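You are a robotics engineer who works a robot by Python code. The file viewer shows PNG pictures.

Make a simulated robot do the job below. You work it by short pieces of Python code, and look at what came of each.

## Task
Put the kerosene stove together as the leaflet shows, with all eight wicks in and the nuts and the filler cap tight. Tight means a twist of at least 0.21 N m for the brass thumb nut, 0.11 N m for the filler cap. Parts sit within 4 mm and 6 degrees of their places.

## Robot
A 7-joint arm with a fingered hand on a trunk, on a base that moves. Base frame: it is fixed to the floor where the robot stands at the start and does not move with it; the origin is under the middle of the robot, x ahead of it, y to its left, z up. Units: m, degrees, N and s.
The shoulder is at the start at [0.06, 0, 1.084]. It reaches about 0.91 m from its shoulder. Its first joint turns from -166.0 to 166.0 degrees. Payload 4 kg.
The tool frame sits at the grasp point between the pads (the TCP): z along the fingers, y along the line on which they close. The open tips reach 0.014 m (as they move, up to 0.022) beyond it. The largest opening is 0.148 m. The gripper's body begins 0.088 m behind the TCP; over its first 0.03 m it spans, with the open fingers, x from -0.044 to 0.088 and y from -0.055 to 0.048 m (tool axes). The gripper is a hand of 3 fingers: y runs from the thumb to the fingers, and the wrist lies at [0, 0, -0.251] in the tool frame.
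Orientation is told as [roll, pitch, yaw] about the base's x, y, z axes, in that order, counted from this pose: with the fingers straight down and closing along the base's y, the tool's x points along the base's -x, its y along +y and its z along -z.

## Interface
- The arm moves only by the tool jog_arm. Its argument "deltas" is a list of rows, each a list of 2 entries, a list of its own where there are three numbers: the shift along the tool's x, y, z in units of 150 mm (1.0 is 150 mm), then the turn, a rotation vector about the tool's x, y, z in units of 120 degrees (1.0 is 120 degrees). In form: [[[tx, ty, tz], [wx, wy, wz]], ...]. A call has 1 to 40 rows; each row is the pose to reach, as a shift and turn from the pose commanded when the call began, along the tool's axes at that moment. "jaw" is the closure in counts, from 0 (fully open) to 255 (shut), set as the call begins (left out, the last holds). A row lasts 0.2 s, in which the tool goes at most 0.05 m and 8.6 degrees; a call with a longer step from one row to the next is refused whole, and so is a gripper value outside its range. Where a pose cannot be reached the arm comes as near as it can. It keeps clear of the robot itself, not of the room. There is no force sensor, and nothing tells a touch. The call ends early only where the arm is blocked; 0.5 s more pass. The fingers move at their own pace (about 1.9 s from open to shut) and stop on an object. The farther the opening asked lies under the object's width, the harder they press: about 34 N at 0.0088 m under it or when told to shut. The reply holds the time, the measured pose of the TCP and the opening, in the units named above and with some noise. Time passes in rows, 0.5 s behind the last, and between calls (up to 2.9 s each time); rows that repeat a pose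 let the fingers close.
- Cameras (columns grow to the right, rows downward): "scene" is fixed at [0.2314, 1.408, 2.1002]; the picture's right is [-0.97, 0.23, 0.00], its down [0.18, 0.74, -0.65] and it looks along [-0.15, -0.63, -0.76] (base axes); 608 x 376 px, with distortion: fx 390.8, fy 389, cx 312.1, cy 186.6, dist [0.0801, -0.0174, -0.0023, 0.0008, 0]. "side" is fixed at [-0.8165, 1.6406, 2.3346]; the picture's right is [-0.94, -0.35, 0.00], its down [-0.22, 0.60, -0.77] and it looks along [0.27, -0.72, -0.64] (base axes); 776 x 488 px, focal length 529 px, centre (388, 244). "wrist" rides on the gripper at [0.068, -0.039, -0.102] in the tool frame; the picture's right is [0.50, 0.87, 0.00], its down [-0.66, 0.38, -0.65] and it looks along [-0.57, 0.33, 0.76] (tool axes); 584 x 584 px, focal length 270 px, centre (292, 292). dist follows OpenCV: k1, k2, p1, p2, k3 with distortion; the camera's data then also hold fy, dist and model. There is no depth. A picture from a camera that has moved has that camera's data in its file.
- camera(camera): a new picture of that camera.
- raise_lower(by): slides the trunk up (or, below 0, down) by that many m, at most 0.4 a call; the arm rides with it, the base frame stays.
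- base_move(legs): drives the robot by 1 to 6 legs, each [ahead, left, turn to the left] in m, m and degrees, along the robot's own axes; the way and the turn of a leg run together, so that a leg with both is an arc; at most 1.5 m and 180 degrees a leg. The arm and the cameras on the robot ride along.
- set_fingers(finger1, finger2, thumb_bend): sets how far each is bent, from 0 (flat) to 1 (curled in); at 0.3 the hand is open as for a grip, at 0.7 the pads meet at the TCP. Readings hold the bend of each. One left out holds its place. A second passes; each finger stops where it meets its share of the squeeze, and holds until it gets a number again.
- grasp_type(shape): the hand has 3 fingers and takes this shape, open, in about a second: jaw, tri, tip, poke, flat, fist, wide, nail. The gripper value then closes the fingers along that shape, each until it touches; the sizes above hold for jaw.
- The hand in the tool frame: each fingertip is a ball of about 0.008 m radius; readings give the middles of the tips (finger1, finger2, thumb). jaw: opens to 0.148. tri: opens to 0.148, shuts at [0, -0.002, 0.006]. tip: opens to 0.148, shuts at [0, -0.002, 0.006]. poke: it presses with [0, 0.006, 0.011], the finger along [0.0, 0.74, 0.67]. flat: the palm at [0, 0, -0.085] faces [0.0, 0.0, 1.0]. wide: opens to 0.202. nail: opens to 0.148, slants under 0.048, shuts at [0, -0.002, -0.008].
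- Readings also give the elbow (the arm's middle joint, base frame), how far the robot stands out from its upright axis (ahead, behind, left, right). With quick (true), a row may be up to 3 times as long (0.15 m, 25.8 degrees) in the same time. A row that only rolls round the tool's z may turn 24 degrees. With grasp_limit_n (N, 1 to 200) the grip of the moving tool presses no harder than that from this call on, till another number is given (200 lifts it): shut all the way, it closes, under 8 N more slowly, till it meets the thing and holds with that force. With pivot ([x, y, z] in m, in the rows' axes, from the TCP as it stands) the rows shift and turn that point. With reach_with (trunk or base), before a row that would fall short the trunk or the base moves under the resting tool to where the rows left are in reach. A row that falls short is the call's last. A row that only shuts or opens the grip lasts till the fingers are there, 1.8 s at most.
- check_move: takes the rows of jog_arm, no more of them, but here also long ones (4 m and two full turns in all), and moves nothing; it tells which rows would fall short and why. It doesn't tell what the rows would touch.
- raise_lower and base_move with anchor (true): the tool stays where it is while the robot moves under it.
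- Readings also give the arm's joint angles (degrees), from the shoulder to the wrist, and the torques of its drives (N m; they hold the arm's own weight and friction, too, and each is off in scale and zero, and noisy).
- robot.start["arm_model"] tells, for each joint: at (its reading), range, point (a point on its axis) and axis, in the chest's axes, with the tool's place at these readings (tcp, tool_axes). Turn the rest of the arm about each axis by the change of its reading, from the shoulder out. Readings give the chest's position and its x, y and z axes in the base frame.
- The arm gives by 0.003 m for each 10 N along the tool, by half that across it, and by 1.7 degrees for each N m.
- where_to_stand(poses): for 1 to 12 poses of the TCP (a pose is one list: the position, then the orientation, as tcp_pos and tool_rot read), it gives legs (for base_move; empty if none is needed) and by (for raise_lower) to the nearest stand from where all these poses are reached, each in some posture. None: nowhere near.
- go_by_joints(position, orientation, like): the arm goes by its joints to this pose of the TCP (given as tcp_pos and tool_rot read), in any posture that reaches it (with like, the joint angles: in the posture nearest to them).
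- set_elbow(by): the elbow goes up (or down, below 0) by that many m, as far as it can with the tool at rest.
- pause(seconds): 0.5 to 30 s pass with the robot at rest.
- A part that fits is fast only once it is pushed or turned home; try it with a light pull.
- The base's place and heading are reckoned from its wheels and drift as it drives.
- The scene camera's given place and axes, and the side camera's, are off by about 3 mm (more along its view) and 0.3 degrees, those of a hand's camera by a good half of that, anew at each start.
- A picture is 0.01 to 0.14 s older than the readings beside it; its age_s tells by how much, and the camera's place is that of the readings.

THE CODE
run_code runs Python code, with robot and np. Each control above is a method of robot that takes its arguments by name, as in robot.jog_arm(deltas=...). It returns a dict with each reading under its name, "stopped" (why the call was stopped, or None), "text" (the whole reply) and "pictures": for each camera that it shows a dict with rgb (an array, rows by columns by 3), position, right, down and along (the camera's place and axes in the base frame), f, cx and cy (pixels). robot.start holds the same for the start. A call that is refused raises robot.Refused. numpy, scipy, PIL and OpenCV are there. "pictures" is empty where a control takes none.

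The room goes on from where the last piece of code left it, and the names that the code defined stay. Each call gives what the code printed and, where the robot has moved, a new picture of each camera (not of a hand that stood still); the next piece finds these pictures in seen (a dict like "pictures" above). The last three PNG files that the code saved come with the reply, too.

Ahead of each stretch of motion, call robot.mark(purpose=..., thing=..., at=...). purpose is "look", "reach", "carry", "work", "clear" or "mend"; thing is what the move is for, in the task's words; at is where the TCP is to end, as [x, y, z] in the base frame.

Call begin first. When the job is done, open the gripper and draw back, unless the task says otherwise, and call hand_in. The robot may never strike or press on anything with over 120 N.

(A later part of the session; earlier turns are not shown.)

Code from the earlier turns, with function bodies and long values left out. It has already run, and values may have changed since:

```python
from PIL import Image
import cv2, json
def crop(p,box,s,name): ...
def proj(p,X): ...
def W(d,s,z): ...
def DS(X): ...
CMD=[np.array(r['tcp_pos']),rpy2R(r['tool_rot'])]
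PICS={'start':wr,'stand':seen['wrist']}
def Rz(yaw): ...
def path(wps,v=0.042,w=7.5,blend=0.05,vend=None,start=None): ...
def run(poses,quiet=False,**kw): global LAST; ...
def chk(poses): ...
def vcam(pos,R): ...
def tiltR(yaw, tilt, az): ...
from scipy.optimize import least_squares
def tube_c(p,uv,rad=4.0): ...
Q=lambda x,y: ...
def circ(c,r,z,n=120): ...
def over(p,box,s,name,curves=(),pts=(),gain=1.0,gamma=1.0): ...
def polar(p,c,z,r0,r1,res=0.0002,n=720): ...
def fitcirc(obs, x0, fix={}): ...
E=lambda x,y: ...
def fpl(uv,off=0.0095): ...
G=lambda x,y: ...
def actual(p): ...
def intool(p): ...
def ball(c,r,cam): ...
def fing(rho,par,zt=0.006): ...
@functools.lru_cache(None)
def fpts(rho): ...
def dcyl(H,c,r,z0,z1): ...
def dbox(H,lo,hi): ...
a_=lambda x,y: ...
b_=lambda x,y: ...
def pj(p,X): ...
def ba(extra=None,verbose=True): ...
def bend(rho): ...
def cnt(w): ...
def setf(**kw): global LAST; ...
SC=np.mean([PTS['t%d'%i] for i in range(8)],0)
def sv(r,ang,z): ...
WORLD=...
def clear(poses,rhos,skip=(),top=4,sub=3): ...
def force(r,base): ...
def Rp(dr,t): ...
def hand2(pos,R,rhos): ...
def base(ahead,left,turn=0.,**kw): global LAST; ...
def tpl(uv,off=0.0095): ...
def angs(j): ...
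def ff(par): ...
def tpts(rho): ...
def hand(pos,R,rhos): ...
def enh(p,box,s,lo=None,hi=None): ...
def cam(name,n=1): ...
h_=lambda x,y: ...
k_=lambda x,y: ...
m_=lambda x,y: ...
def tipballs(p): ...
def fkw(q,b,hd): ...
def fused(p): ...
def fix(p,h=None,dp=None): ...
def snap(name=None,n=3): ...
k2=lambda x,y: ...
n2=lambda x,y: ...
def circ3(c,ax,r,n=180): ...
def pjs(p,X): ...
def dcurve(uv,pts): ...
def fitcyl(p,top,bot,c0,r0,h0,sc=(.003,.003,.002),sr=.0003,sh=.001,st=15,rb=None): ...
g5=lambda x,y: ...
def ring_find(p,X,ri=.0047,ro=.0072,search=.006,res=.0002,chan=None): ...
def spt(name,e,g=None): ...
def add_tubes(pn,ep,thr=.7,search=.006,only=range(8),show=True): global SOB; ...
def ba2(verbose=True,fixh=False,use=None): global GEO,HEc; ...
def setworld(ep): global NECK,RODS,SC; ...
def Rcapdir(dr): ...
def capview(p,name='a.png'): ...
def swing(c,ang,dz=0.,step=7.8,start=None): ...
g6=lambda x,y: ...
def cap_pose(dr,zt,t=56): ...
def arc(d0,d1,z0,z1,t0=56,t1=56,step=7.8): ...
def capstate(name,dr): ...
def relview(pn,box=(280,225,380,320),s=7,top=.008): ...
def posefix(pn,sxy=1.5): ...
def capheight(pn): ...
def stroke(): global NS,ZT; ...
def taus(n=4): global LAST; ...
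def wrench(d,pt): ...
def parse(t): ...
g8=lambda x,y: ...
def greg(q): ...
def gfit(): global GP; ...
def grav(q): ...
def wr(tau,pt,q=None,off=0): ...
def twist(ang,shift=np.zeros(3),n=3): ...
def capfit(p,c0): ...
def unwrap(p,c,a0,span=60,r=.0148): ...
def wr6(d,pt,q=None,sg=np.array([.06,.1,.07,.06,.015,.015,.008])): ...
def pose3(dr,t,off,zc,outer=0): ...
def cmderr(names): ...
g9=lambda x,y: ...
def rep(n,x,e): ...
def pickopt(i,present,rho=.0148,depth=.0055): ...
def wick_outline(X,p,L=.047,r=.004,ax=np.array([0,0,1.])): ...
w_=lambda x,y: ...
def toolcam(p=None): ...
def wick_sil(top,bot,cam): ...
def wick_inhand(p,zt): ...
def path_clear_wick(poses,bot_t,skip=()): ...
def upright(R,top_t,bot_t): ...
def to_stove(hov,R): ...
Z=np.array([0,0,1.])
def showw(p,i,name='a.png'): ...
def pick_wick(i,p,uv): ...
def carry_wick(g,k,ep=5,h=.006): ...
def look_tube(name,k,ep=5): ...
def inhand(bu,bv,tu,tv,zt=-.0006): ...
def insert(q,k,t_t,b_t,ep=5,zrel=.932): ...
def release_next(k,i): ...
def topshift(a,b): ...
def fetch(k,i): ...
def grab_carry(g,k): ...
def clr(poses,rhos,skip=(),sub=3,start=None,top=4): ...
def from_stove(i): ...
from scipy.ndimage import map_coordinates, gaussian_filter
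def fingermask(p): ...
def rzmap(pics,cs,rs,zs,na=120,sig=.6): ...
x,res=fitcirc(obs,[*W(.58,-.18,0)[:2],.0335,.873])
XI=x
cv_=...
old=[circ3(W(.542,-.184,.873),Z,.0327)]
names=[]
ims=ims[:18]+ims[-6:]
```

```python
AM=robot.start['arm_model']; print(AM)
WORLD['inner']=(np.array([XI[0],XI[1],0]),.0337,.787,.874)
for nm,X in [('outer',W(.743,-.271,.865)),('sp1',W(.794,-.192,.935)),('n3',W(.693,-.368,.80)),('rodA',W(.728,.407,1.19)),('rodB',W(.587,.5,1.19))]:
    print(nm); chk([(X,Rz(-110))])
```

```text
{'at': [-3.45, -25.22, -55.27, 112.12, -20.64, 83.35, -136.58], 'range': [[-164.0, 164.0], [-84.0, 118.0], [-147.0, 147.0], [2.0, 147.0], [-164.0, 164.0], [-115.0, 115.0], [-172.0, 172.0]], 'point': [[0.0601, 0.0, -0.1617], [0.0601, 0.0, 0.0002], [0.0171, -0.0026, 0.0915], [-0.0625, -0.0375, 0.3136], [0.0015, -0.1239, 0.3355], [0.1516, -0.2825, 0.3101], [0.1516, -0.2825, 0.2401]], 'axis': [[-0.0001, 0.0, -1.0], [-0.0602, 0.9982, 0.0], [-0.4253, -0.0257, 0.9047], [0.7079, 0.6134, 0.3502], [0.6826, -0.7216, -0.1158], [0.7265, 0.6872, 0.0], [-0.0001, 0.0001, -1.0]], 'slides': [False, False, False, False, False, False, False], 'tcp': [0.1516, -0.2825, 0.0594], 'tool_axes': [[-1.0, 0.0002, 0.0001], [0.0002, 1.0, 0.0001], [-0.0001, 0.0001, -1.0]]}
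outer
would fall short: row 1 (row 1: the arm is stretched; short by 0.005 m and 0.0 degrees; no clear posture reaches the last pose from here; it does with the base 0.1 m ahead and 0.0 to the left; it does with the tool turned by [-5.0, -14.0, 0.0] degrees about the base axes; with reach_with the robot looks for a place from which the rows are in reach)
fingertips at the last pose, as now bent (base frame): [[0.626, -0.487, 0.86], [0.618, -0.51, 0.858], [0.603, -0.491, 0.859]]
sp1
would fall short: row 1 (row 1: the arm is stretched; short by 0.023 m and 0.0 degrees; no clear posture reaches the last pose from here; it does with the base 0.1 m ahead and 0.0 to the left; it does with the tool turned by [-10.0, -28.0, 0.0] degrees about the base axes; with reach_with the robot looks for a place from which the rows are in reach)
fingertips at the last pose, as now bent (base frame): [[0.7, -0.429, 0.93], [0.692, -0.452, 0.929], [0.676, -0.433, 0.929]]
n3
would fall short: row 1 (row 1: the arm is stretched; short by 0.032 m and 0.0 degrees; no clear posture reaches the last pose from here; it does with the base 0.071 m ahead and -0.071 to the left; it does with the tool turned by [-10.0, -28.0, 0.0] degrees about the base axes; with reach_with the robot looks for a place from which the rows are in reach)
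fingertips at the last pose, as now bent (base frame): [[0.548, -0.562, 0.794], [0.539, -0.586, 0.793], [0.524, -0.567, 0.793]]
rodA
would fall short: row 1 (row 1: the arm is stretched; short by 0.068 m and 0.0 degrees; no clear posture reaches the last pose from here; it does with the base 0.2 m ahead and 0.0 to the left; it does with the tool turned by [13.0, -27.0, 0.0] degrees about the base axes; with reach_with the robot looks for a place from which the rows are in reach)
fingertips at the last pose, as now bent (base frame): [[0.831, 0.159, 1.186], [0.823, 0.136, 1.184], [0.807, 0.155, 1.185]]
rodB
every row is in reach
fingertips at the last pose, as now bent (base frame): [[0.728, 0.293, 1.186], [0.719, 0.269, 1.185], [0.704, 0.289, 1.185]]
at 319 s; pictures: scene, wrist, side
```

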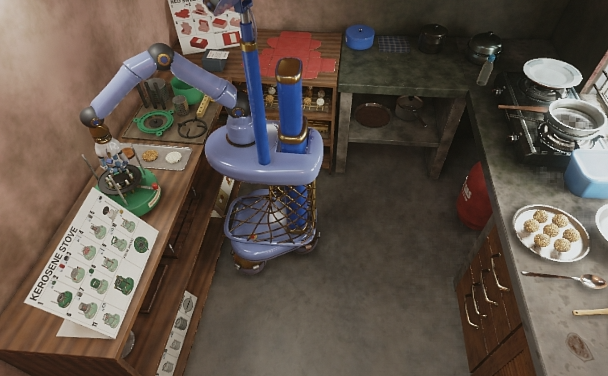

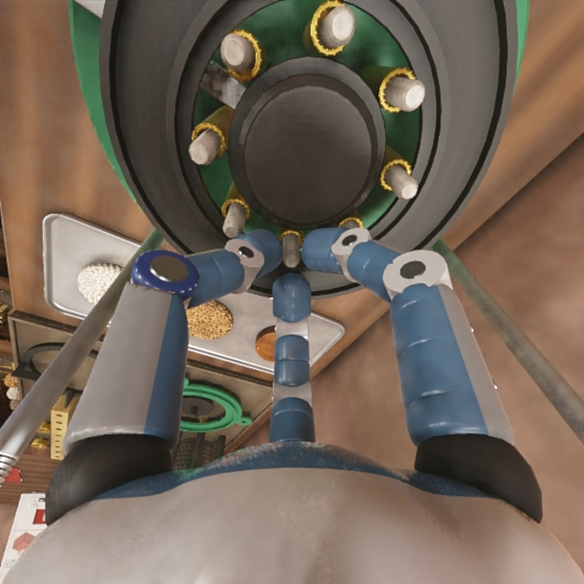

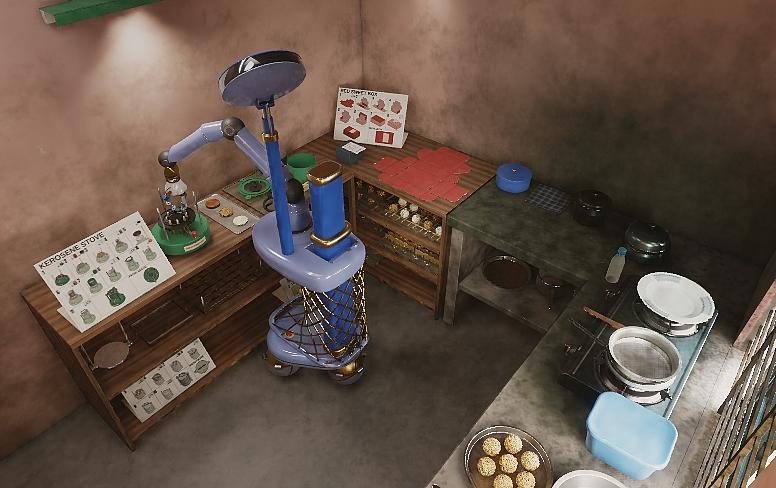

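```python
CI=np.array([XI[0],XI[1],XI[3]])
Wd={k:v for k,v in WORLD.items() if k!='inner'}
for y in np.arange(-170,-40,10.):
    H=hand(CI-[0,0,.010],Rz(y),.050); a=min((dcyl(H,*v),k) for k,v in Wd.items())
    H=hand(np.r_[SC[:2],.904+.087-.010],Rz(y),.048); b=min((dcyl(H,*v),k) for k,v in Wd.items())
    print(y,a[1],round(a[0],4),b[1],round(b[0],4))
H=hand(np.zeros(3),np.eye(3),.0415); print(np.c_[np.hypot(H[:27,0],H[:27,1]),H[:27,2]].round(3)[::2]); print(np.c_[np.hypot(H[54:81,0],H[54:81,1]),H[54:81,2]].round(3)[::2])
```

```text
-170.0 green 0.0136 rodC 0.0194
-160.0 green 0.0057 rodA 0.0232
-150.0 green -0.0001 rodA 0.0308
-140.0 green -0.0031 rodA 0.0407
-130.0 green -0.0031 in1 0.0425
-120.0 green -0.0001 in6 0.0425
-110.0 green 0.0057 in3 0.0426
-100.0 green 0.0136 in3 0.0425
-90.0 green 0.0229 in0 0.0425
-80.0 green 0.0331 rodA 0.0365
-70.0 green 0.0345 rodA 0.0274
-60.0 green 0.0253 rodB 0.0211
-50.0 green 0.017 rodB 0.0194
[[ 0.038 -0.095]
 [ 0.042 -0.087]
 [ 0.046 -0.079]
 [ 0.05  -0.07 ]
 [ 0.054 -0.062]
 [ 0.057 -0.054]
 [ 0.061 -0.045]
 [ 0.06  -0.037]
 [ 0.058 -0.029]
 [ 0.056 -0.021]
 [ 0.054 -0.013]
 [ 0.05  -0.007]
 [ 0.046 -0.   ]
 [ 0.042  0.006]]
[[ 0.038 -0.095]
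 [ 0.042 -0.087]
 [ 0.046 -0.079]
 [ 0.049 -0.07 ]
 [ 0.053 -0.062]
 [ 0.057 -0.054]
 [ 0.061 -0.046]
 [ 0.058 -0.039]
 [ 0.055 -0.032]
 [ 0.051 -0.025]
 [ 0.048 -0.018]
 [ 0.046 -0.01 ]
 [ 0.044 -0.002]
 [ 0.042  0.006]]
at 319 s; pictures: none, as the robot has not moved
```

```python
R=Rz(-92); c0=CMD[0].copy(); R0=CMD[1]
p1=path([(np.array([c0[0],c0[1],.985]),R0),(W(.662,.30,1.01),R0)],v=.046,w=8,blend=.04)
p2=path([(CI+[0,0,.075]+W(0,.05,0),R),(CI+[0,0,.028],R)],v=.046,w=8,blend=.05,start=p1[-1])
clr(p1,.0145,skip=('plate','in6')); clr(p2,.051,start=p1[-1])
robot.mark(purpose='reach',thing='inner sleeve',at=(CI-[0,0,.008]).tolist())
run(p1,quiet=True); run(p2,jaw=cnt(.084))
p=snap('is1')
over(p,(170,110,420,360),4,'a.png',curves=[circ3(CI,Z,.0327),circ3(CI-[0,0,.087],Z,.0335)])
```

```text
clear [('in7', 0.0075), ('in5', 0.0088), ('rodC', 0.017), ('in4', 0.0264)]
clear [('inner', 0.0193), ('green', 0.0308), ('rodC', 0.0317), ('sp3', 0.0524)]
t 323.8 stopped None tcp [0.4959, -0.3466, 0.9024] ds [ 0.5811 -0.1683  0.9024] rot [-0.1, 0.4, -92.1] w 0.0835 bend [0.48, 0.47, 0.47]
   q [50.9, 33.6, 21.3, 99.7, -15.0, 49.8, -39.9] tau [-0.13, -15.48, 1.6, -5.21, 0.02, -0.05, -0.01] err_mm [ 0.2 -2.5  0.6] trunk [-0.51, 0.08]
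at 324 s; pictures: scene, wrist, side, a.png
```

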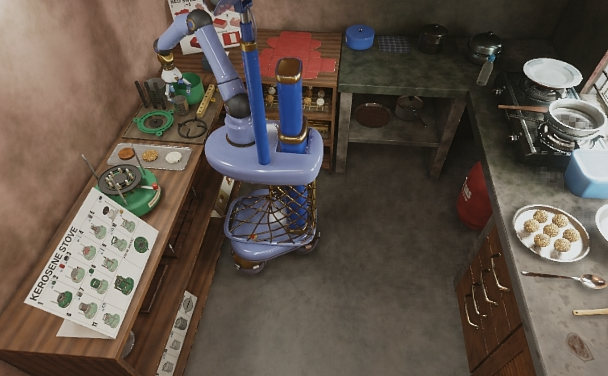

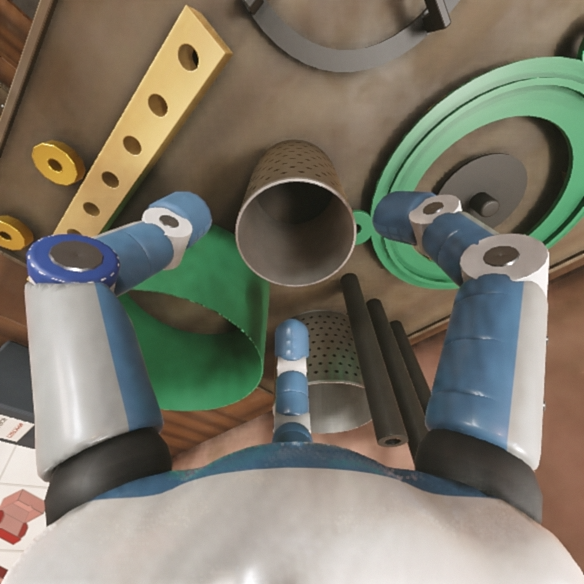

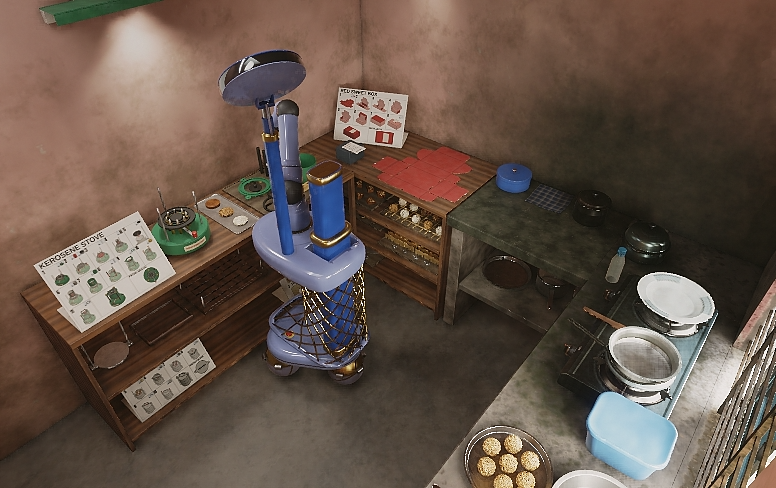

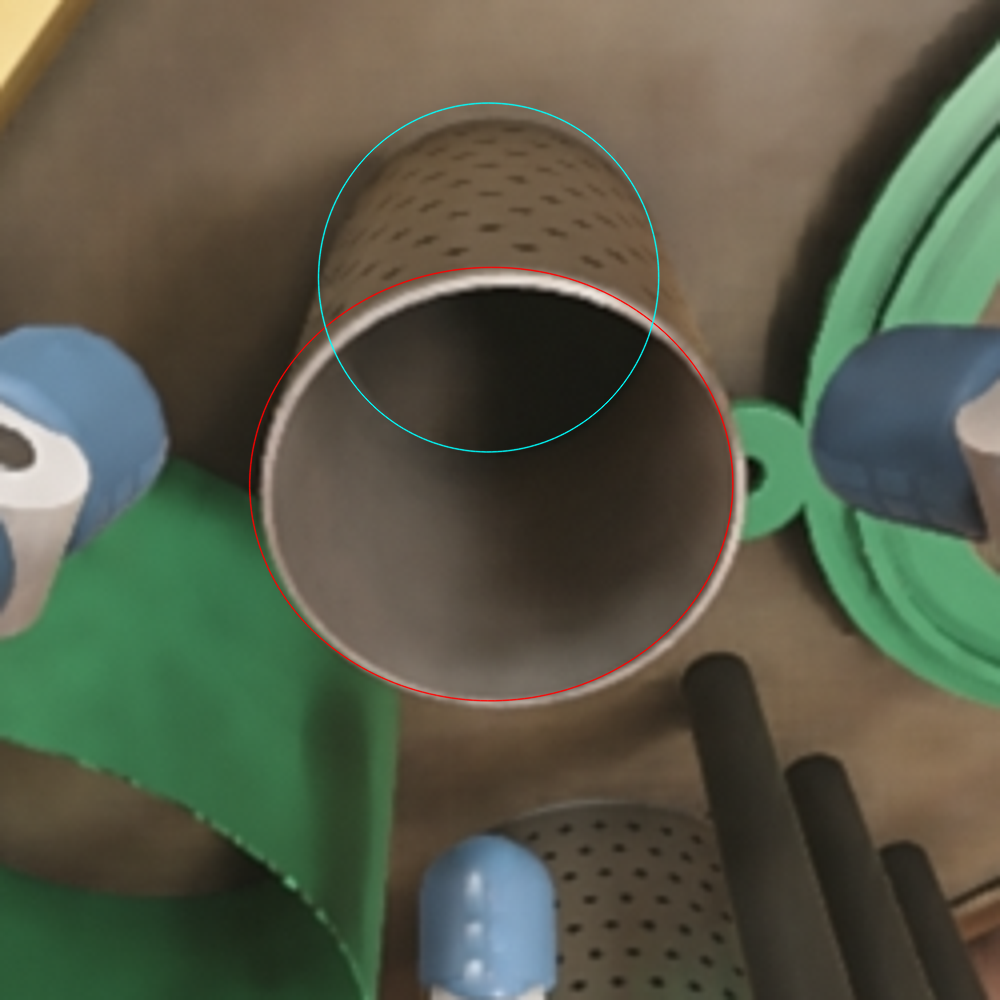

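```python
def edgepts(p,C,ax,r,mode='ridge',search=5,n=90,chan=None,mask=True,amin=None,thr=4,w=1.6):
    """image points of a ridge/edge near the projected circle; normal points outward"""
    X=circ3(C,ax,r,n+1)[:-1]; uv=pjs(p,X)-.5; uo=pjs(p,C+(X-C)*1.02)-.5
    t=np.roll(uv,-1,0)-np.roll(uv,1,0); nn=np.c_[t[:,1],-t[:,0]]; nn/=np.linalg.norm(nn,axis=1,keepdims=True)
    if np.sum((uo-uv)*nn)<0: nn=-nn
    g=p['rgbf'].mean(2) if chan is None else chan(p['rgbf'])
    s=np.arange(-search-3,search+3.01,.1); P=uv[:,None]+nn[:,None]*s[None,:,None]
    v=map_coordinates(g,[P[...,1],P[...,0]],order=3,mode='nearest')
    from scipy.ndimage import gaussian_filter1d as gf
    v=gf(v,5,axis=1); k=int(w*10)
    if mode=='ridge': f=v-np.maximum(np.roll(v,k,1),np.roll(v,-k,1))*.3-(np.roll(v,k,1)+np.roll(v,-k,1))*.35
    elif mode=='valley': f=-v+(np.roll(v,k,1)+np.roll(v,-k,1))*.5
    else:
        f=(np.roll(v,-7,1)-np.roll(v,7,1)); f={'up':f,'down':-f,'abs':np.abs(f)}[mode]
    f[:,:30]=-1e3; f[:,-30:]=-1e3
    j=f.argmax(1); q=P[np.arange(n),j]+.5; ok=(f.max(1)>thr)&(j>31)&(j<len(s)-32)&(q[:,0]>3)&(q[:,0]<581)&(q[:,1]>3)&(q[:,1]<440)
    if mask:
        m=handmask(p); ok&=~m[np.clip(q[:,1].astype(int),0,583),np.clip(q[:,0].astype(int),0,583)]
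    if amin is not None: ok&=amin(X)
    return q[ok]
def handmask(p):
    if 'hm' in p: return p['hm']
    tips=np.array(p['tips']); rh=np.hypot(tips[:,0],tips[:,1]); H=hand(np.zeros(3),np.eye(3),list(np.clip(rh,.009,.11)))[:81]
    tc=toolcam(); uv=pjs(tc,H[:,:3]); dz=(H[:,:3]-tc['position'])@tc['along']; m=np.zeros((584,584),np.uint8)
    for u,d_,r in zip(uv,dz,H[:,3]):
        if d_>.01: cv2.circle(m,(int(u[0]),int(u[1])),int(270*r/d_*1.15+3),1,-1)
    m[440:]=1; p['hm']=m>0; return p['hm']
def fitc(obs,x0,fixed={},f_scale=.5):
    free=[i for i in range(4) if i not in fixed]
    def full(y):
        x=np.array(x0,float); x[free]=y/1000
        for k,v in fixed.items(): x[k]=v
        return x
    def f(y):
        x=full(y); return np.concatenate([sdist(pjs(p,circ3(np.array([x[0],x[1],x[3]]),Z,x[2],240)),u) for p,u in obs])
    s=least_squares(f,np.array(x0,float)[free]*1000,loss='cauchy',f_scale=f_scale); return full(s.x),s.fun
def sdist(cv,u):
    u=np.atleast_2d(u); a=cv[:-1]; d=cv[1:]-a; t=np.clip(((u[:,None]-a)*d).sum(-1)/(d*d).sum(-1),0,1); e=u[:,None]-a-t[...,None]*d; j=(e*e).sum(-1).argmin(1)
    e=e[np.arange(len(u)),j]; dd=d[j]; return (e[:,0]*dd[:,1]-e[:,1]*dd[:,0])/np.linalg.norm(dd,axis=1)
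def dots(im,uv,box,s,col=(255,0,0)):
    for u in uv: cv2.circle(im,(int(round((u[0]-box[0])*s-.5)),int(round((u[1]-box[1])*s-.5))),2,col,-1)
    return im
obs=[]
for n in ['is1','w8a','w8b','w6a','w5a','w7a','w7b','w7c']:
    q=fix(PICS[n]); u=edgepts(q,CI,Z,.0327,search=6,thr=12); obs.append((q,u))
x,res=fitc(obs,[CI[0],CI[1],.0327,.8738]); print(DS([x[0],x[1],0]),x[2:],np.median(np.abs(res)),[len(u) for _,u in obs])
for q,u in obs:
    y,res=fitc([(q,u)],x,{2:x[2],3:x[3]}); print(DS([y[0],y[1],0]).round(4),np.median(np.abs(res)).round(2))
y,res=fitc(obs[:1],x,{2:x[2]}); print('free z',DS([y[0],y[1],y[3]]))
box=(170,110,420,360); im=over(p,box,4,None,curves=[circ3(np.array([y[0],y[1],y[3]]),Z,y[2]),circ3(np.array([y[0],y[1],.787]),Z,y[2]+.0008)]); Image.fromarray(dots(im,obs[0][1],box,4,(0,0,255))).save('a.png')
```

```text
[ 0.5835 -0.1667  0.    ] [0.0332 0.8703] 0.3901317185904657 [88, 50, 53, 19, 23, 39, 39, 42]
[ 0.5835 -0.1667  0.    ] 0.16
[ 0.5832 -0.1683  0.    ] 0.07
[ 0.5835 -0.1688  0.    ] 0.08
[ 0.5833 -0.1654  0.    ] 0.05
[ 0.5833 -0.1672  0.    ] 0.48
[ 0.5839 -0.1669  0.    ] 0.14
[ 0.5836 -0.1667  0.    ] 0.13
[ 0.5833 -0.1665  0.    ] 0.19
free z [ 0.5836 -0.1668  0.8699]
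at 324 s; pictures: a.png
```

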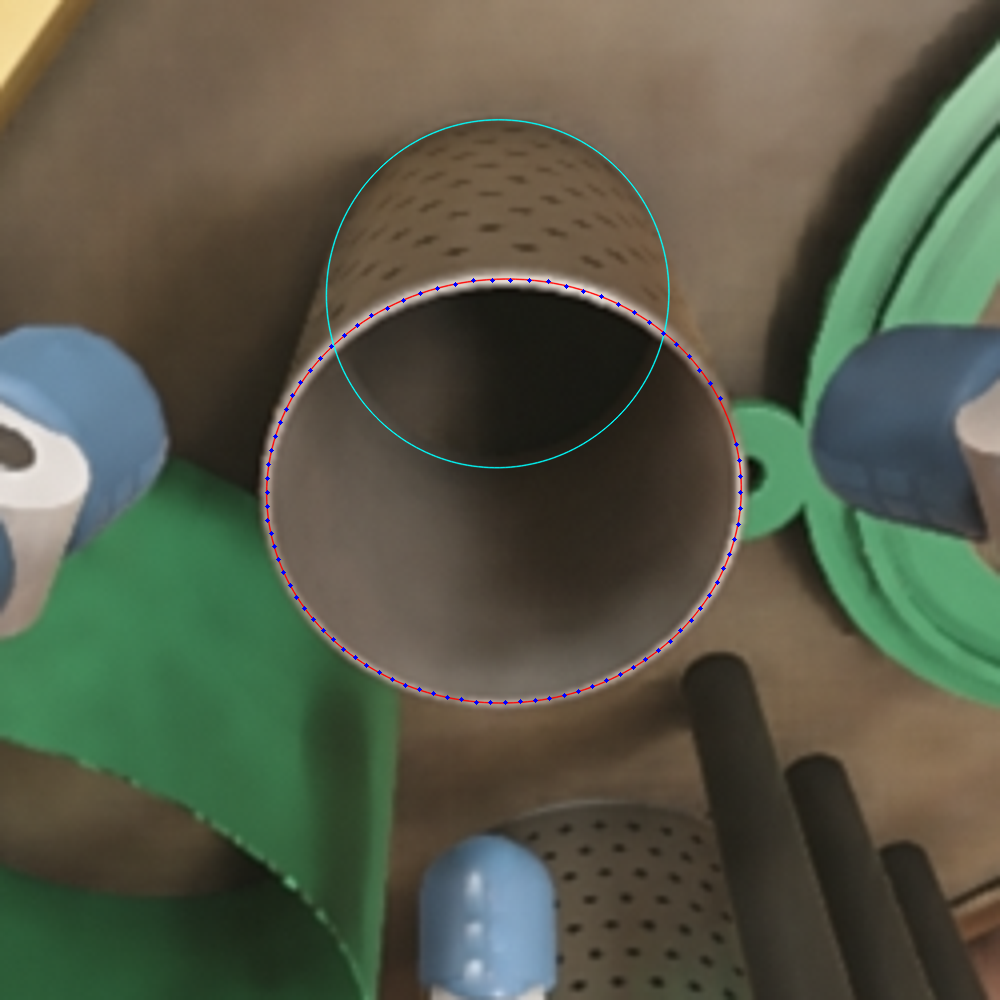

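```python
CI=np.array([x[0],x[1],.8702]); RI=.0332; HI=.0832
R=CMD[1]; err=p['tcp']-CMD[0]; print(err*1000)
g=CI-[0,0,.008]-R@np.array([0,.0008,0])-err*[.5,.5,0]
WORLD.pop('inner')
ps=path([(g,R)],v=.02); clr(ps,.05)
run(ps,quiet=True); run([(g,R)]*2,jaw=255,grasp_limit_n=12)
p=snap('is2'); print(p['tips'])
u=edgepts(p,CI,Z,RI,search=6,thr=12); y,res=fitc([(p,u)],[CI[0],CI[1],RI,CI[2]],{2:RI}); print(DS([y[0],y[1],y[3]]),np.median(np.abs(res)), p['R'].T@(np.array([y[0],y[1],y[3]])-p['tcp']))
box=(170,110,420,360); im=over(p,box,4,None,curves=[circ3(np.array([y[0],y[1],y[3]]),Z,y[2]),circ3(np.array([y[0],y[1],.787]),Z,y[2]+.0008)]); Image.fromarray(dots(im,u,box,4,(0,0,255))).save('a.png')
```

```text
[ 0.0963 -2.363   0.4702]
clear [('green', 0.0217), ('sp3', 0.052), ('outer', 0.0672), ('sp2', 0.0995)]
t 326.5 stopped None tcp [0.4962, -0.3451, 0.8608] ds [ 0.5809 -0.1668  0.8608] rot [-0.1, 0.2, -92.1] w 0.0619 bend [0.52, 0.54, 0.54]
   q [49.3, 37.7, 19.4, 100.9, -16.9, 44.5, -38.2] tau [-0.28, -15.61, 1.71, -5.11, -0.04, -0.05, 0.0] err_mm [-1.5 -0.4 -1.4] trunk [-0.51, 0.08]
[[0.0347, 0.0211, 0.0071], [-0.0324, 0.0197, 0.0061], [0.0003, -0.0383, 0.0062]]
[ 0.584  -0.1673  0.8702] 0.06094610575453766 [-0.0003  0.0021 -0.0088]
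at 327 s; pictures: scene, wrist, side, a.png
```

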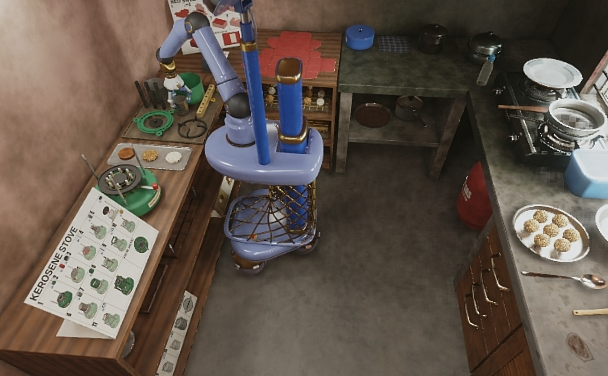

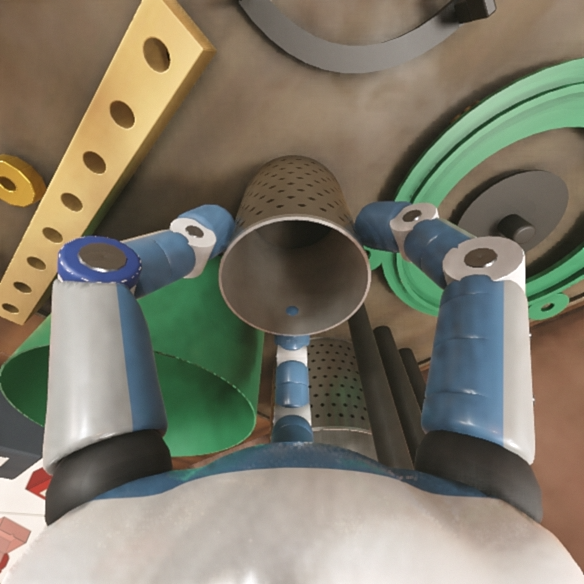

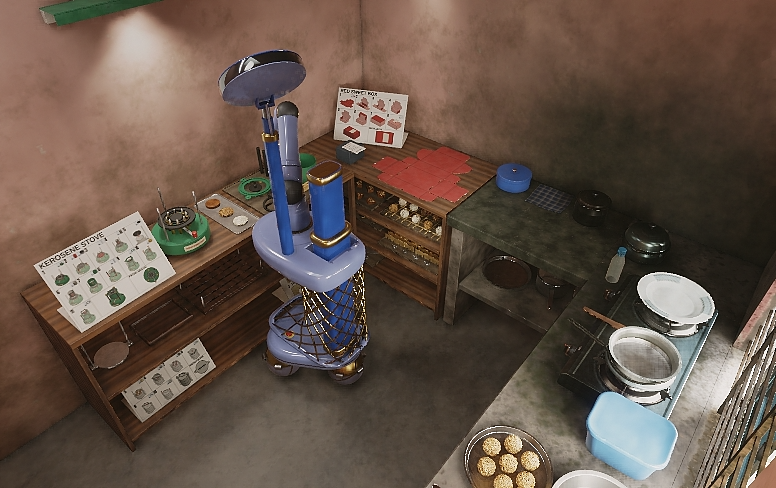

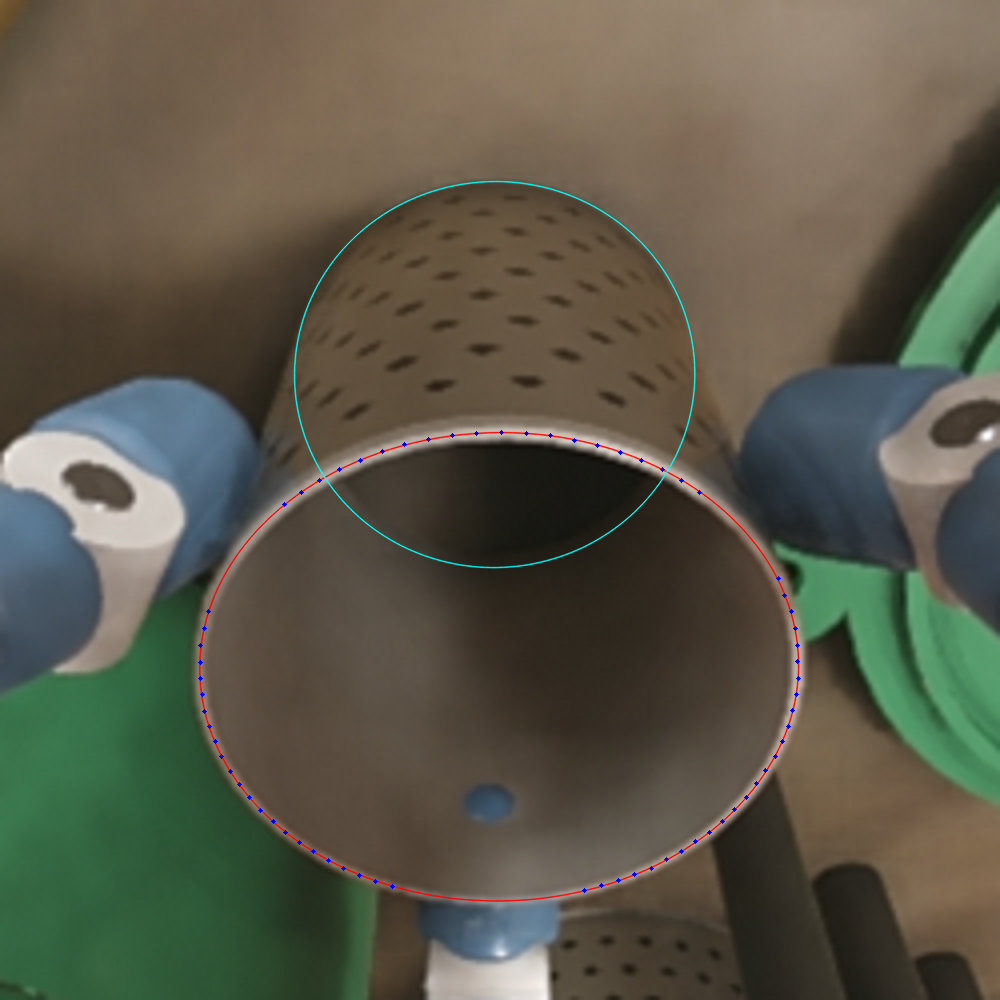

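```python
top_i=p['R'].T@(np.array([y[0],y[1],y[3]])-p['tcp']); bot_i=top_i+p['R'].T@np.array([0,0,-HI])
PRE_I=p
def objclr(poses,top_t,bot_t,r,skip=(),top=3,start=None,sub=2):
    ax=(bot_t-top_t); S=np.vstack([circ3(top_t+ax*t,ax/np.linalg.norm(ax),r,36) for t in np.linspace(0,1,9)]); res={}
    pp=[tuple(start or CMD)]+list(poses)
    for a,b in zip(pp[:-1],pp[1:]):
        for t in np.linspace(0,1,sub+1)[1:]:
            H=np.c_[S@b[1].T+a[0]+(b[0]-a[0])*t,np.zeros(len(S))]
            for k,v in WORLD.items():
                if k not in skip: res[k]=min(res.get(k,9),dcyl(H,*v))
    o=sorted(res.items(),key=lambda x:x[1])[:top]; print('obj clear',[(k,round(float(v),4)) for k,v in o]); return o[0][1]
R=upright(Rz(-92),top_i,bot_i)
hov=np.r_[SC[:2],.928]-R@bot_i
wps=[(g+[0,0,.06],CMD[1]),(g+[0,0,.12]+W(.01,.10,0),R),(W(.664,.30,1.045),R),(np.r_[hov[:2],1.04],R),(hov,R)]
ps=[(g+[0,0,.005],CMD[1])]+path(wps,v=.046,w=8,blend=.04,start=(g+[0,0,.005],CMD[1]))
assert clr(ps,.0405)>.008; assert objclr(ps,top_i,bot_i,.034)>.003
robot.mark(purpose='carry',thing='inner sleeve',at=(hov-[0,0,.024]).tolist())
run(ps)
p=snap('is3')
Tp=p['tcp']+p['R']@top_i; Bt=p['tcp']+p['R']@bot_i; ax=(Tp-Bt)/HI
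box=(150,40,440,350)
cur=[circ3(Tp,ax,RI),circ3(Bt,ax,RI+.0008)]+[circ3(np.r_[SC[:2],z],Z,r) for r,z in[(.0555,.909),(.0785,.909),(.05,.904),(.030,.9096)]]
over(p,box,3.5,'a.png',curves=cur); crop(p,box,3.5,'b.png')
```

```text
clear [('rodC', 0.0227), ('green', 0.0245), ('rodB', 0.0494), ('sp3', 0.0526)]
obj clear [('in2', 0.0061), ('in7', 0.0061), ('in5', 0.0061)]
t 330.7 stopped None tcp [0.7305, 0.1873, 1.0025] ds [0.6312 0.4127 1.0025] rot [-0.1, 0.1, -92.1] w 0.0617 bend [0.52, 0.54, 0.54]
   q [-14.6, 38.1, 33.5, 76.4, -20.8, 71.7, 32.2] tau [0.3, -17.2, 2.92, -5.71, 0.11, -0.09, -0.05] err_mm [ 2.4 -0.4  0.1] trunk [-0.51, 0.08]
at 331 s; pictures: scene, wrist, side, a.png, b.png
```

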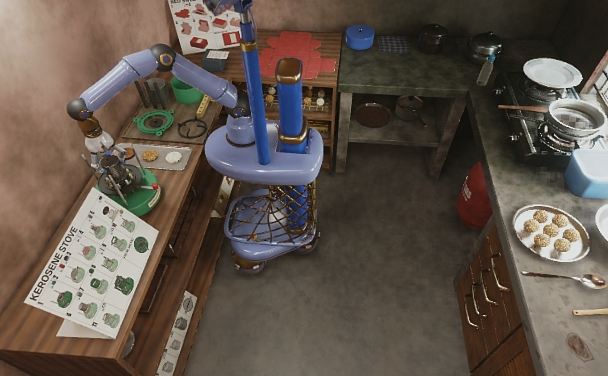

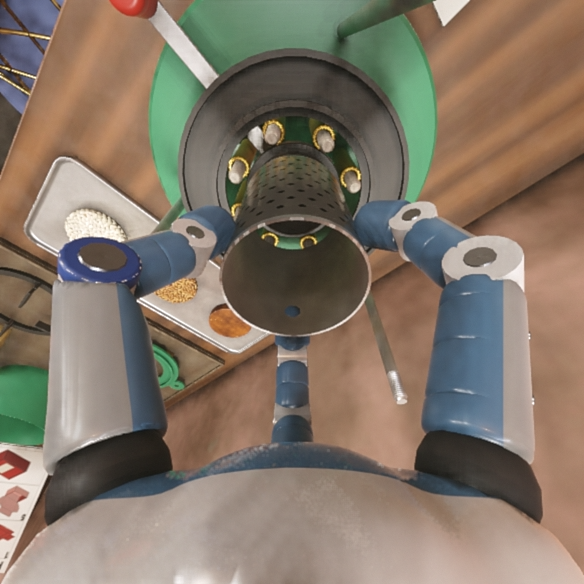

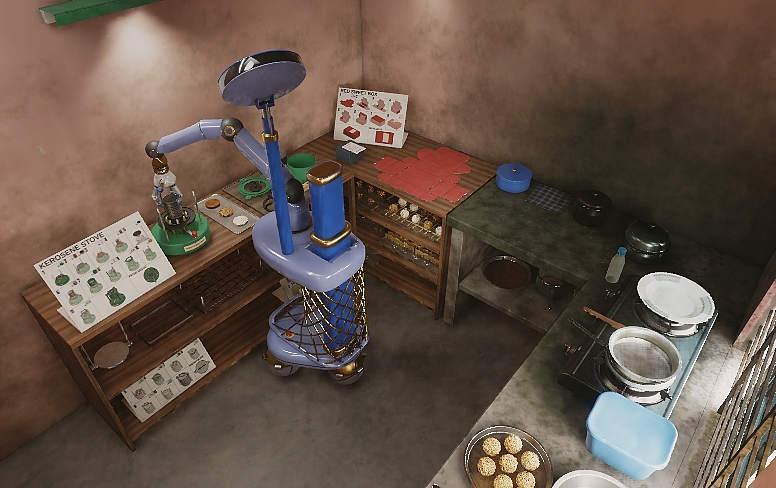

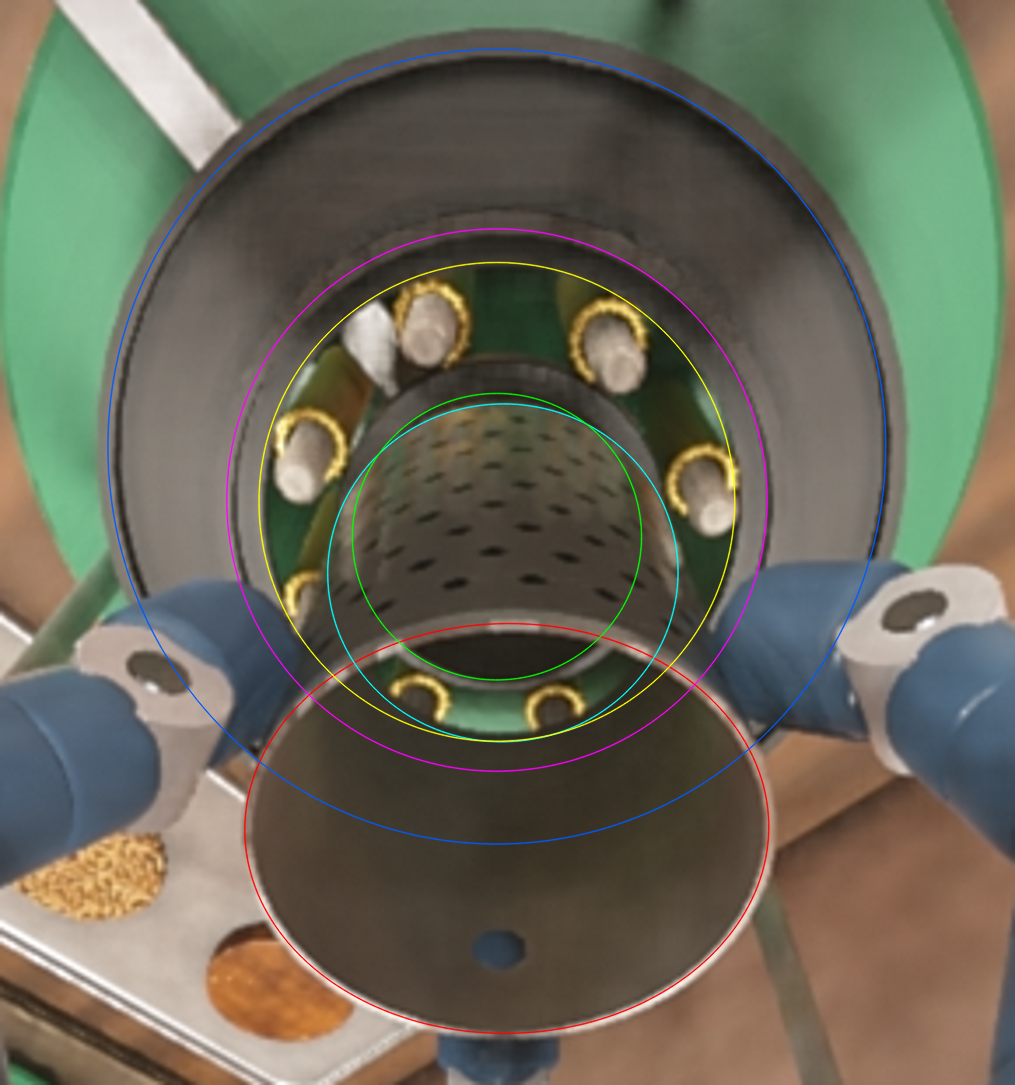

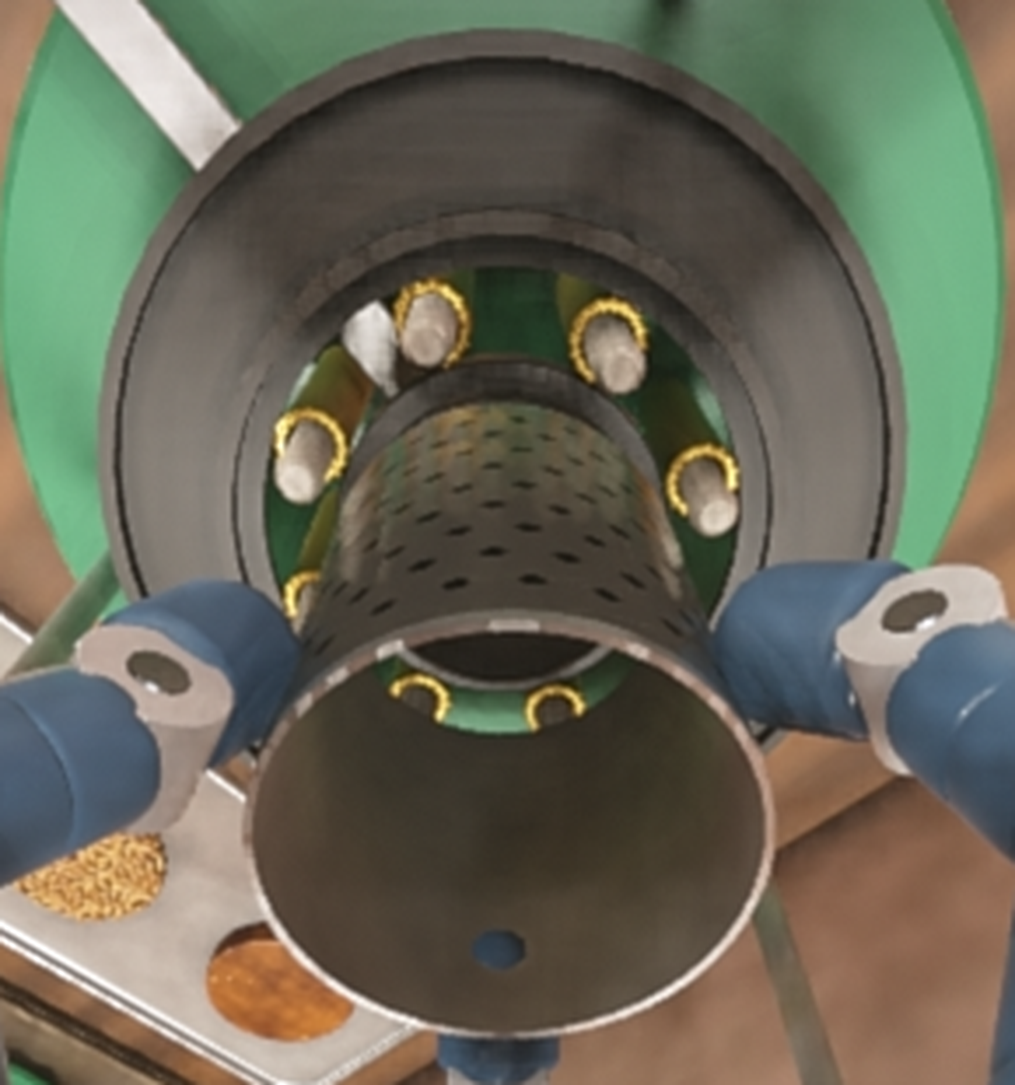

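```python
green=lambda im:(im[...,1]-.5*(im[...,0]+im[...,2]))
def facing(p,C,sign,margin=0.):
    # points of the circle whose outer wall faces away from (sign=-1) or toward (sign=1) the camera
    def f(X):
        n=(X-C)[:,:2]; n=n/np.linalg.norm(n,axis=1,keepdims=True); v=(p['position']-X)[:,:2]
        return sign*(n*v).sum(1)>margin
    return f
PLATE=[(.0820,.909,'up',-1),(.0820,.901,'up',1),(.050,.904,'down',1),(.050,.901,'down',-1),(.0354,.904,'up',-1)]
def plate_obs(p,c,feats,search=4):
    out=[]
    for r,z,mode,sg in feats:
        C=np.r_[c[:2],z]; out.append(edgepts(p,C,Z,r,mode=mode,chan=green,search=search,n=120,amin=facing(p,C,sg),thr=9))
    return out
def fit_feats(p,c,feats,obs,dz=False):
    def f(y):
        return np.concatenate([sdist(pjs(p,circ3(np.r_[c[:2]+y[:2]/1000,z+y[2]/1000],Z,r,240)),u) for (r,z,_,_),u in zip(feats,obs) if len(u)]+[[y[2]/(.15 if not dz else 2)]])
    s=least_squares(f,np.zeros(3),loss='cauchy',f_scale=.4); return np.r_[c[:2]+s.x[:2]/1000,s.x[2]/1000],s.fun
# calibrate radii on pictures with known pose
cal=[posefix(n)[0] for n in ['t4a','t4b','t4c','t3a','t2a','t5a']]
for i,ft in enumerate(PLATE):
    ob=[(q,plate_obs(q,SC,[ft])[0]) for q in cal]; ob=[o for o in ob if len(o[1])]
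    if not ob: continue
    xx,res=fitc(ob,[SC[0],SC[1],ft[0],ft[1]],{0:SC[0],1:SC[1],3:ft[1]}); print(ft,xx[2].round(5),len(res),np.median(np.abs(res)).round(2))
    if len(res)>15: PLATE[i]=(xx[2],)+ft[1:]
ob=plate_obs(p,SC,PLATE); c,res=fit_feats(p,SC,PLATE,ob,dz=True); print((DS(np.r_[c[:2]-SC[:2],c[2]])*1000).round(2),np.median(np.abs(res)),[len(o) for o in ob])
add_tubes('is3',5,thr=.5,search=.003)
im=over(p,box,3.5,None,curves=[circ3(np.r_[c[:2],z+c[2]],Z,r) for r,z,_,_ in PLATE]); Image.fromarray(dots(im,np.vstack(ob),box,3.5)).save('a.png')
```

```text
(0.082, 0.909, 'up', -1) 0.08158 254 0.22
(0.082, 0.901, 'up', 1) 0.08175 72 0.25
(0.05, 0.904, 'down', 1) 0.04974 42 0.47
(0.05, 0.901, 'down', -1) 0.05018 154 0.42
(0.0354, 0.904, 'up', -1) 0.03564 123 0.32
[1.21 0.3  0.46] 0.1252476652243092 [61, 0, 5, 31, 16]
is3 [(0, 0.57, [1.2, 0.1]), (1, 0.35, [1.1, 0.4]), (2, 0.47, [0.9, 0.3]), (3, 0.63, [1.2, 0.4]), (4, 0.23, [-0.6, -2.6]), (5, 0.63, [1.2, 0.2]), (6, 0.54, [1.5, 0.4]), (7, 0.26, [1.0, -0.3])]
at 331 s; pictures: a.png
```

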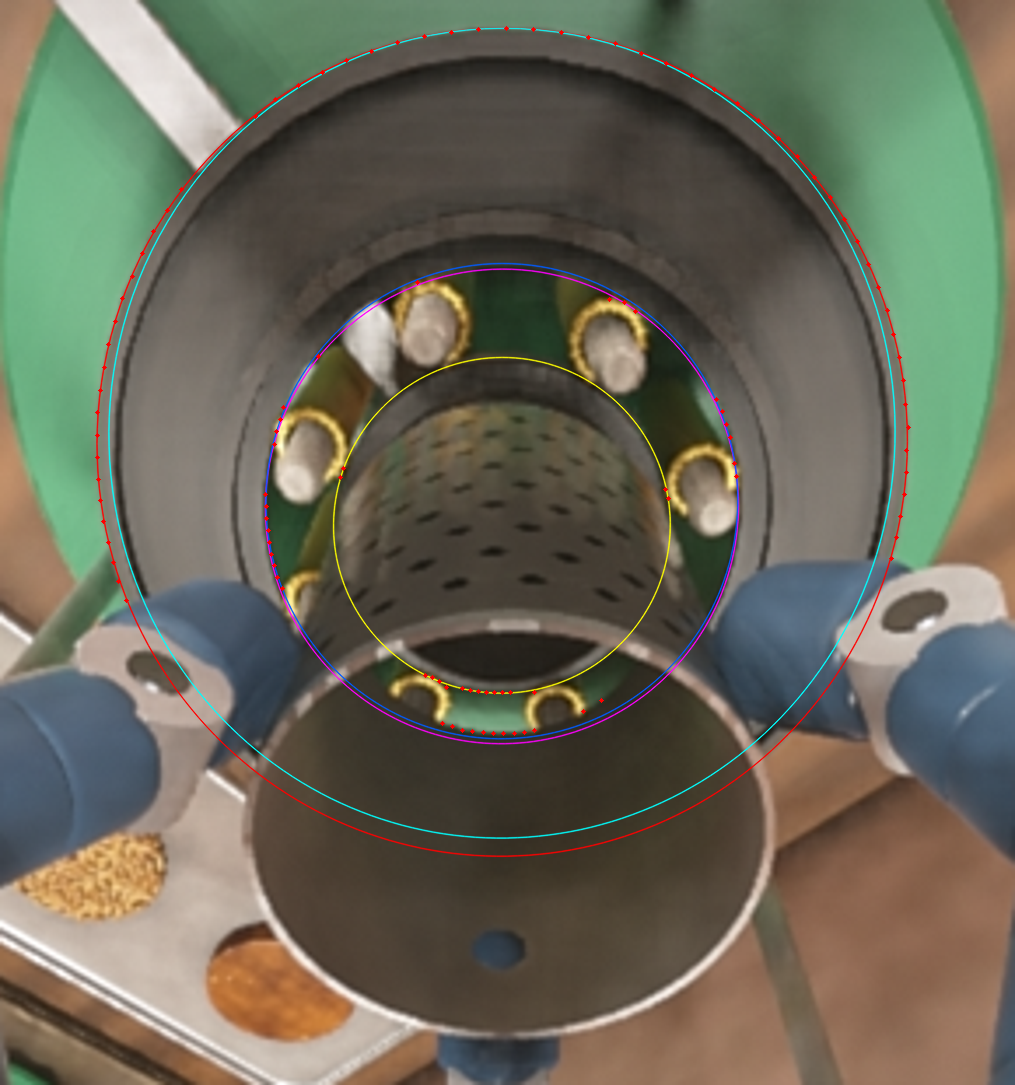

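```python
sh=np.r_[c[:2],0]-np.r_[Bt[:2],0]; print(DS(sh)*1000, Bt[2], (p['tcp']-CMD[0])*1000)
e=p['tcp']-CMD[0]
R=CMD[1]; c1=CMD[0]+sh+e*[.3,.3,0]; dz=.9042+c[2]-Bt[2]+e[2]*.3
run([(c1+[0,0,dz*f],R) for f in(.15,.45,.72,.9,1)])
p=snap('is4')
Tp=p['tcp']+p['R']@top_i; Bt=p['tcp']+p['R']@bot_i; ax=(Tp-Bt)/HI
ob=plate_obs(p,SC,PLATE[:1]); c,res=fit_feats(p,SC,PLATE[:1],ob,dz=True); print((DS(np.r_[c[:2]-SC[:2],c[2]])*1000).round(2),np.median(np.abs(res)),[len(o) for o in ob])
print('foot',(DS(Bt-np.r_[c[:2],.904+c[2]])*1000).round(1))
box=(190,100,400,350)
a=over(p,box,3.5,None,curves=[circ3(Tp,ax,RI),circ3(Bt,ax,RI+.0008)]); Image.fromarray(np.hstack([a,over(p,box,3.5,None,gamma=.8)])).save('a.png')
```

```text
[-0.6316  0.4875  0.    ] 0.9271144372113949 [ 1.6441 -0.6848 -0.8872]
t 332.1 stopped None tcp [0.729, 0.1891, 0.9807] ds [0.6292 0.4139 0.9807] rot [-0.1, 0.1, -92.1] w 0.0617 bend [0.53, 0.54, 0.54]
   q [-14.9, 39.1, 32.9, 78.3, -21.4, 68.9, 32.8] tau [0.32, -17.47, 2.87, -5.77, 0.14, -0.13, -0.03] err_mm [0.8 0.9 1. ] trunk [-0.51, 0.08]
[0.57 0.37 0.7 ] 0.10462101629023307 [57]
foot [-0.1  0.5  1.9]
at 332 s; pictures: scene, wrist, side, a.png
```

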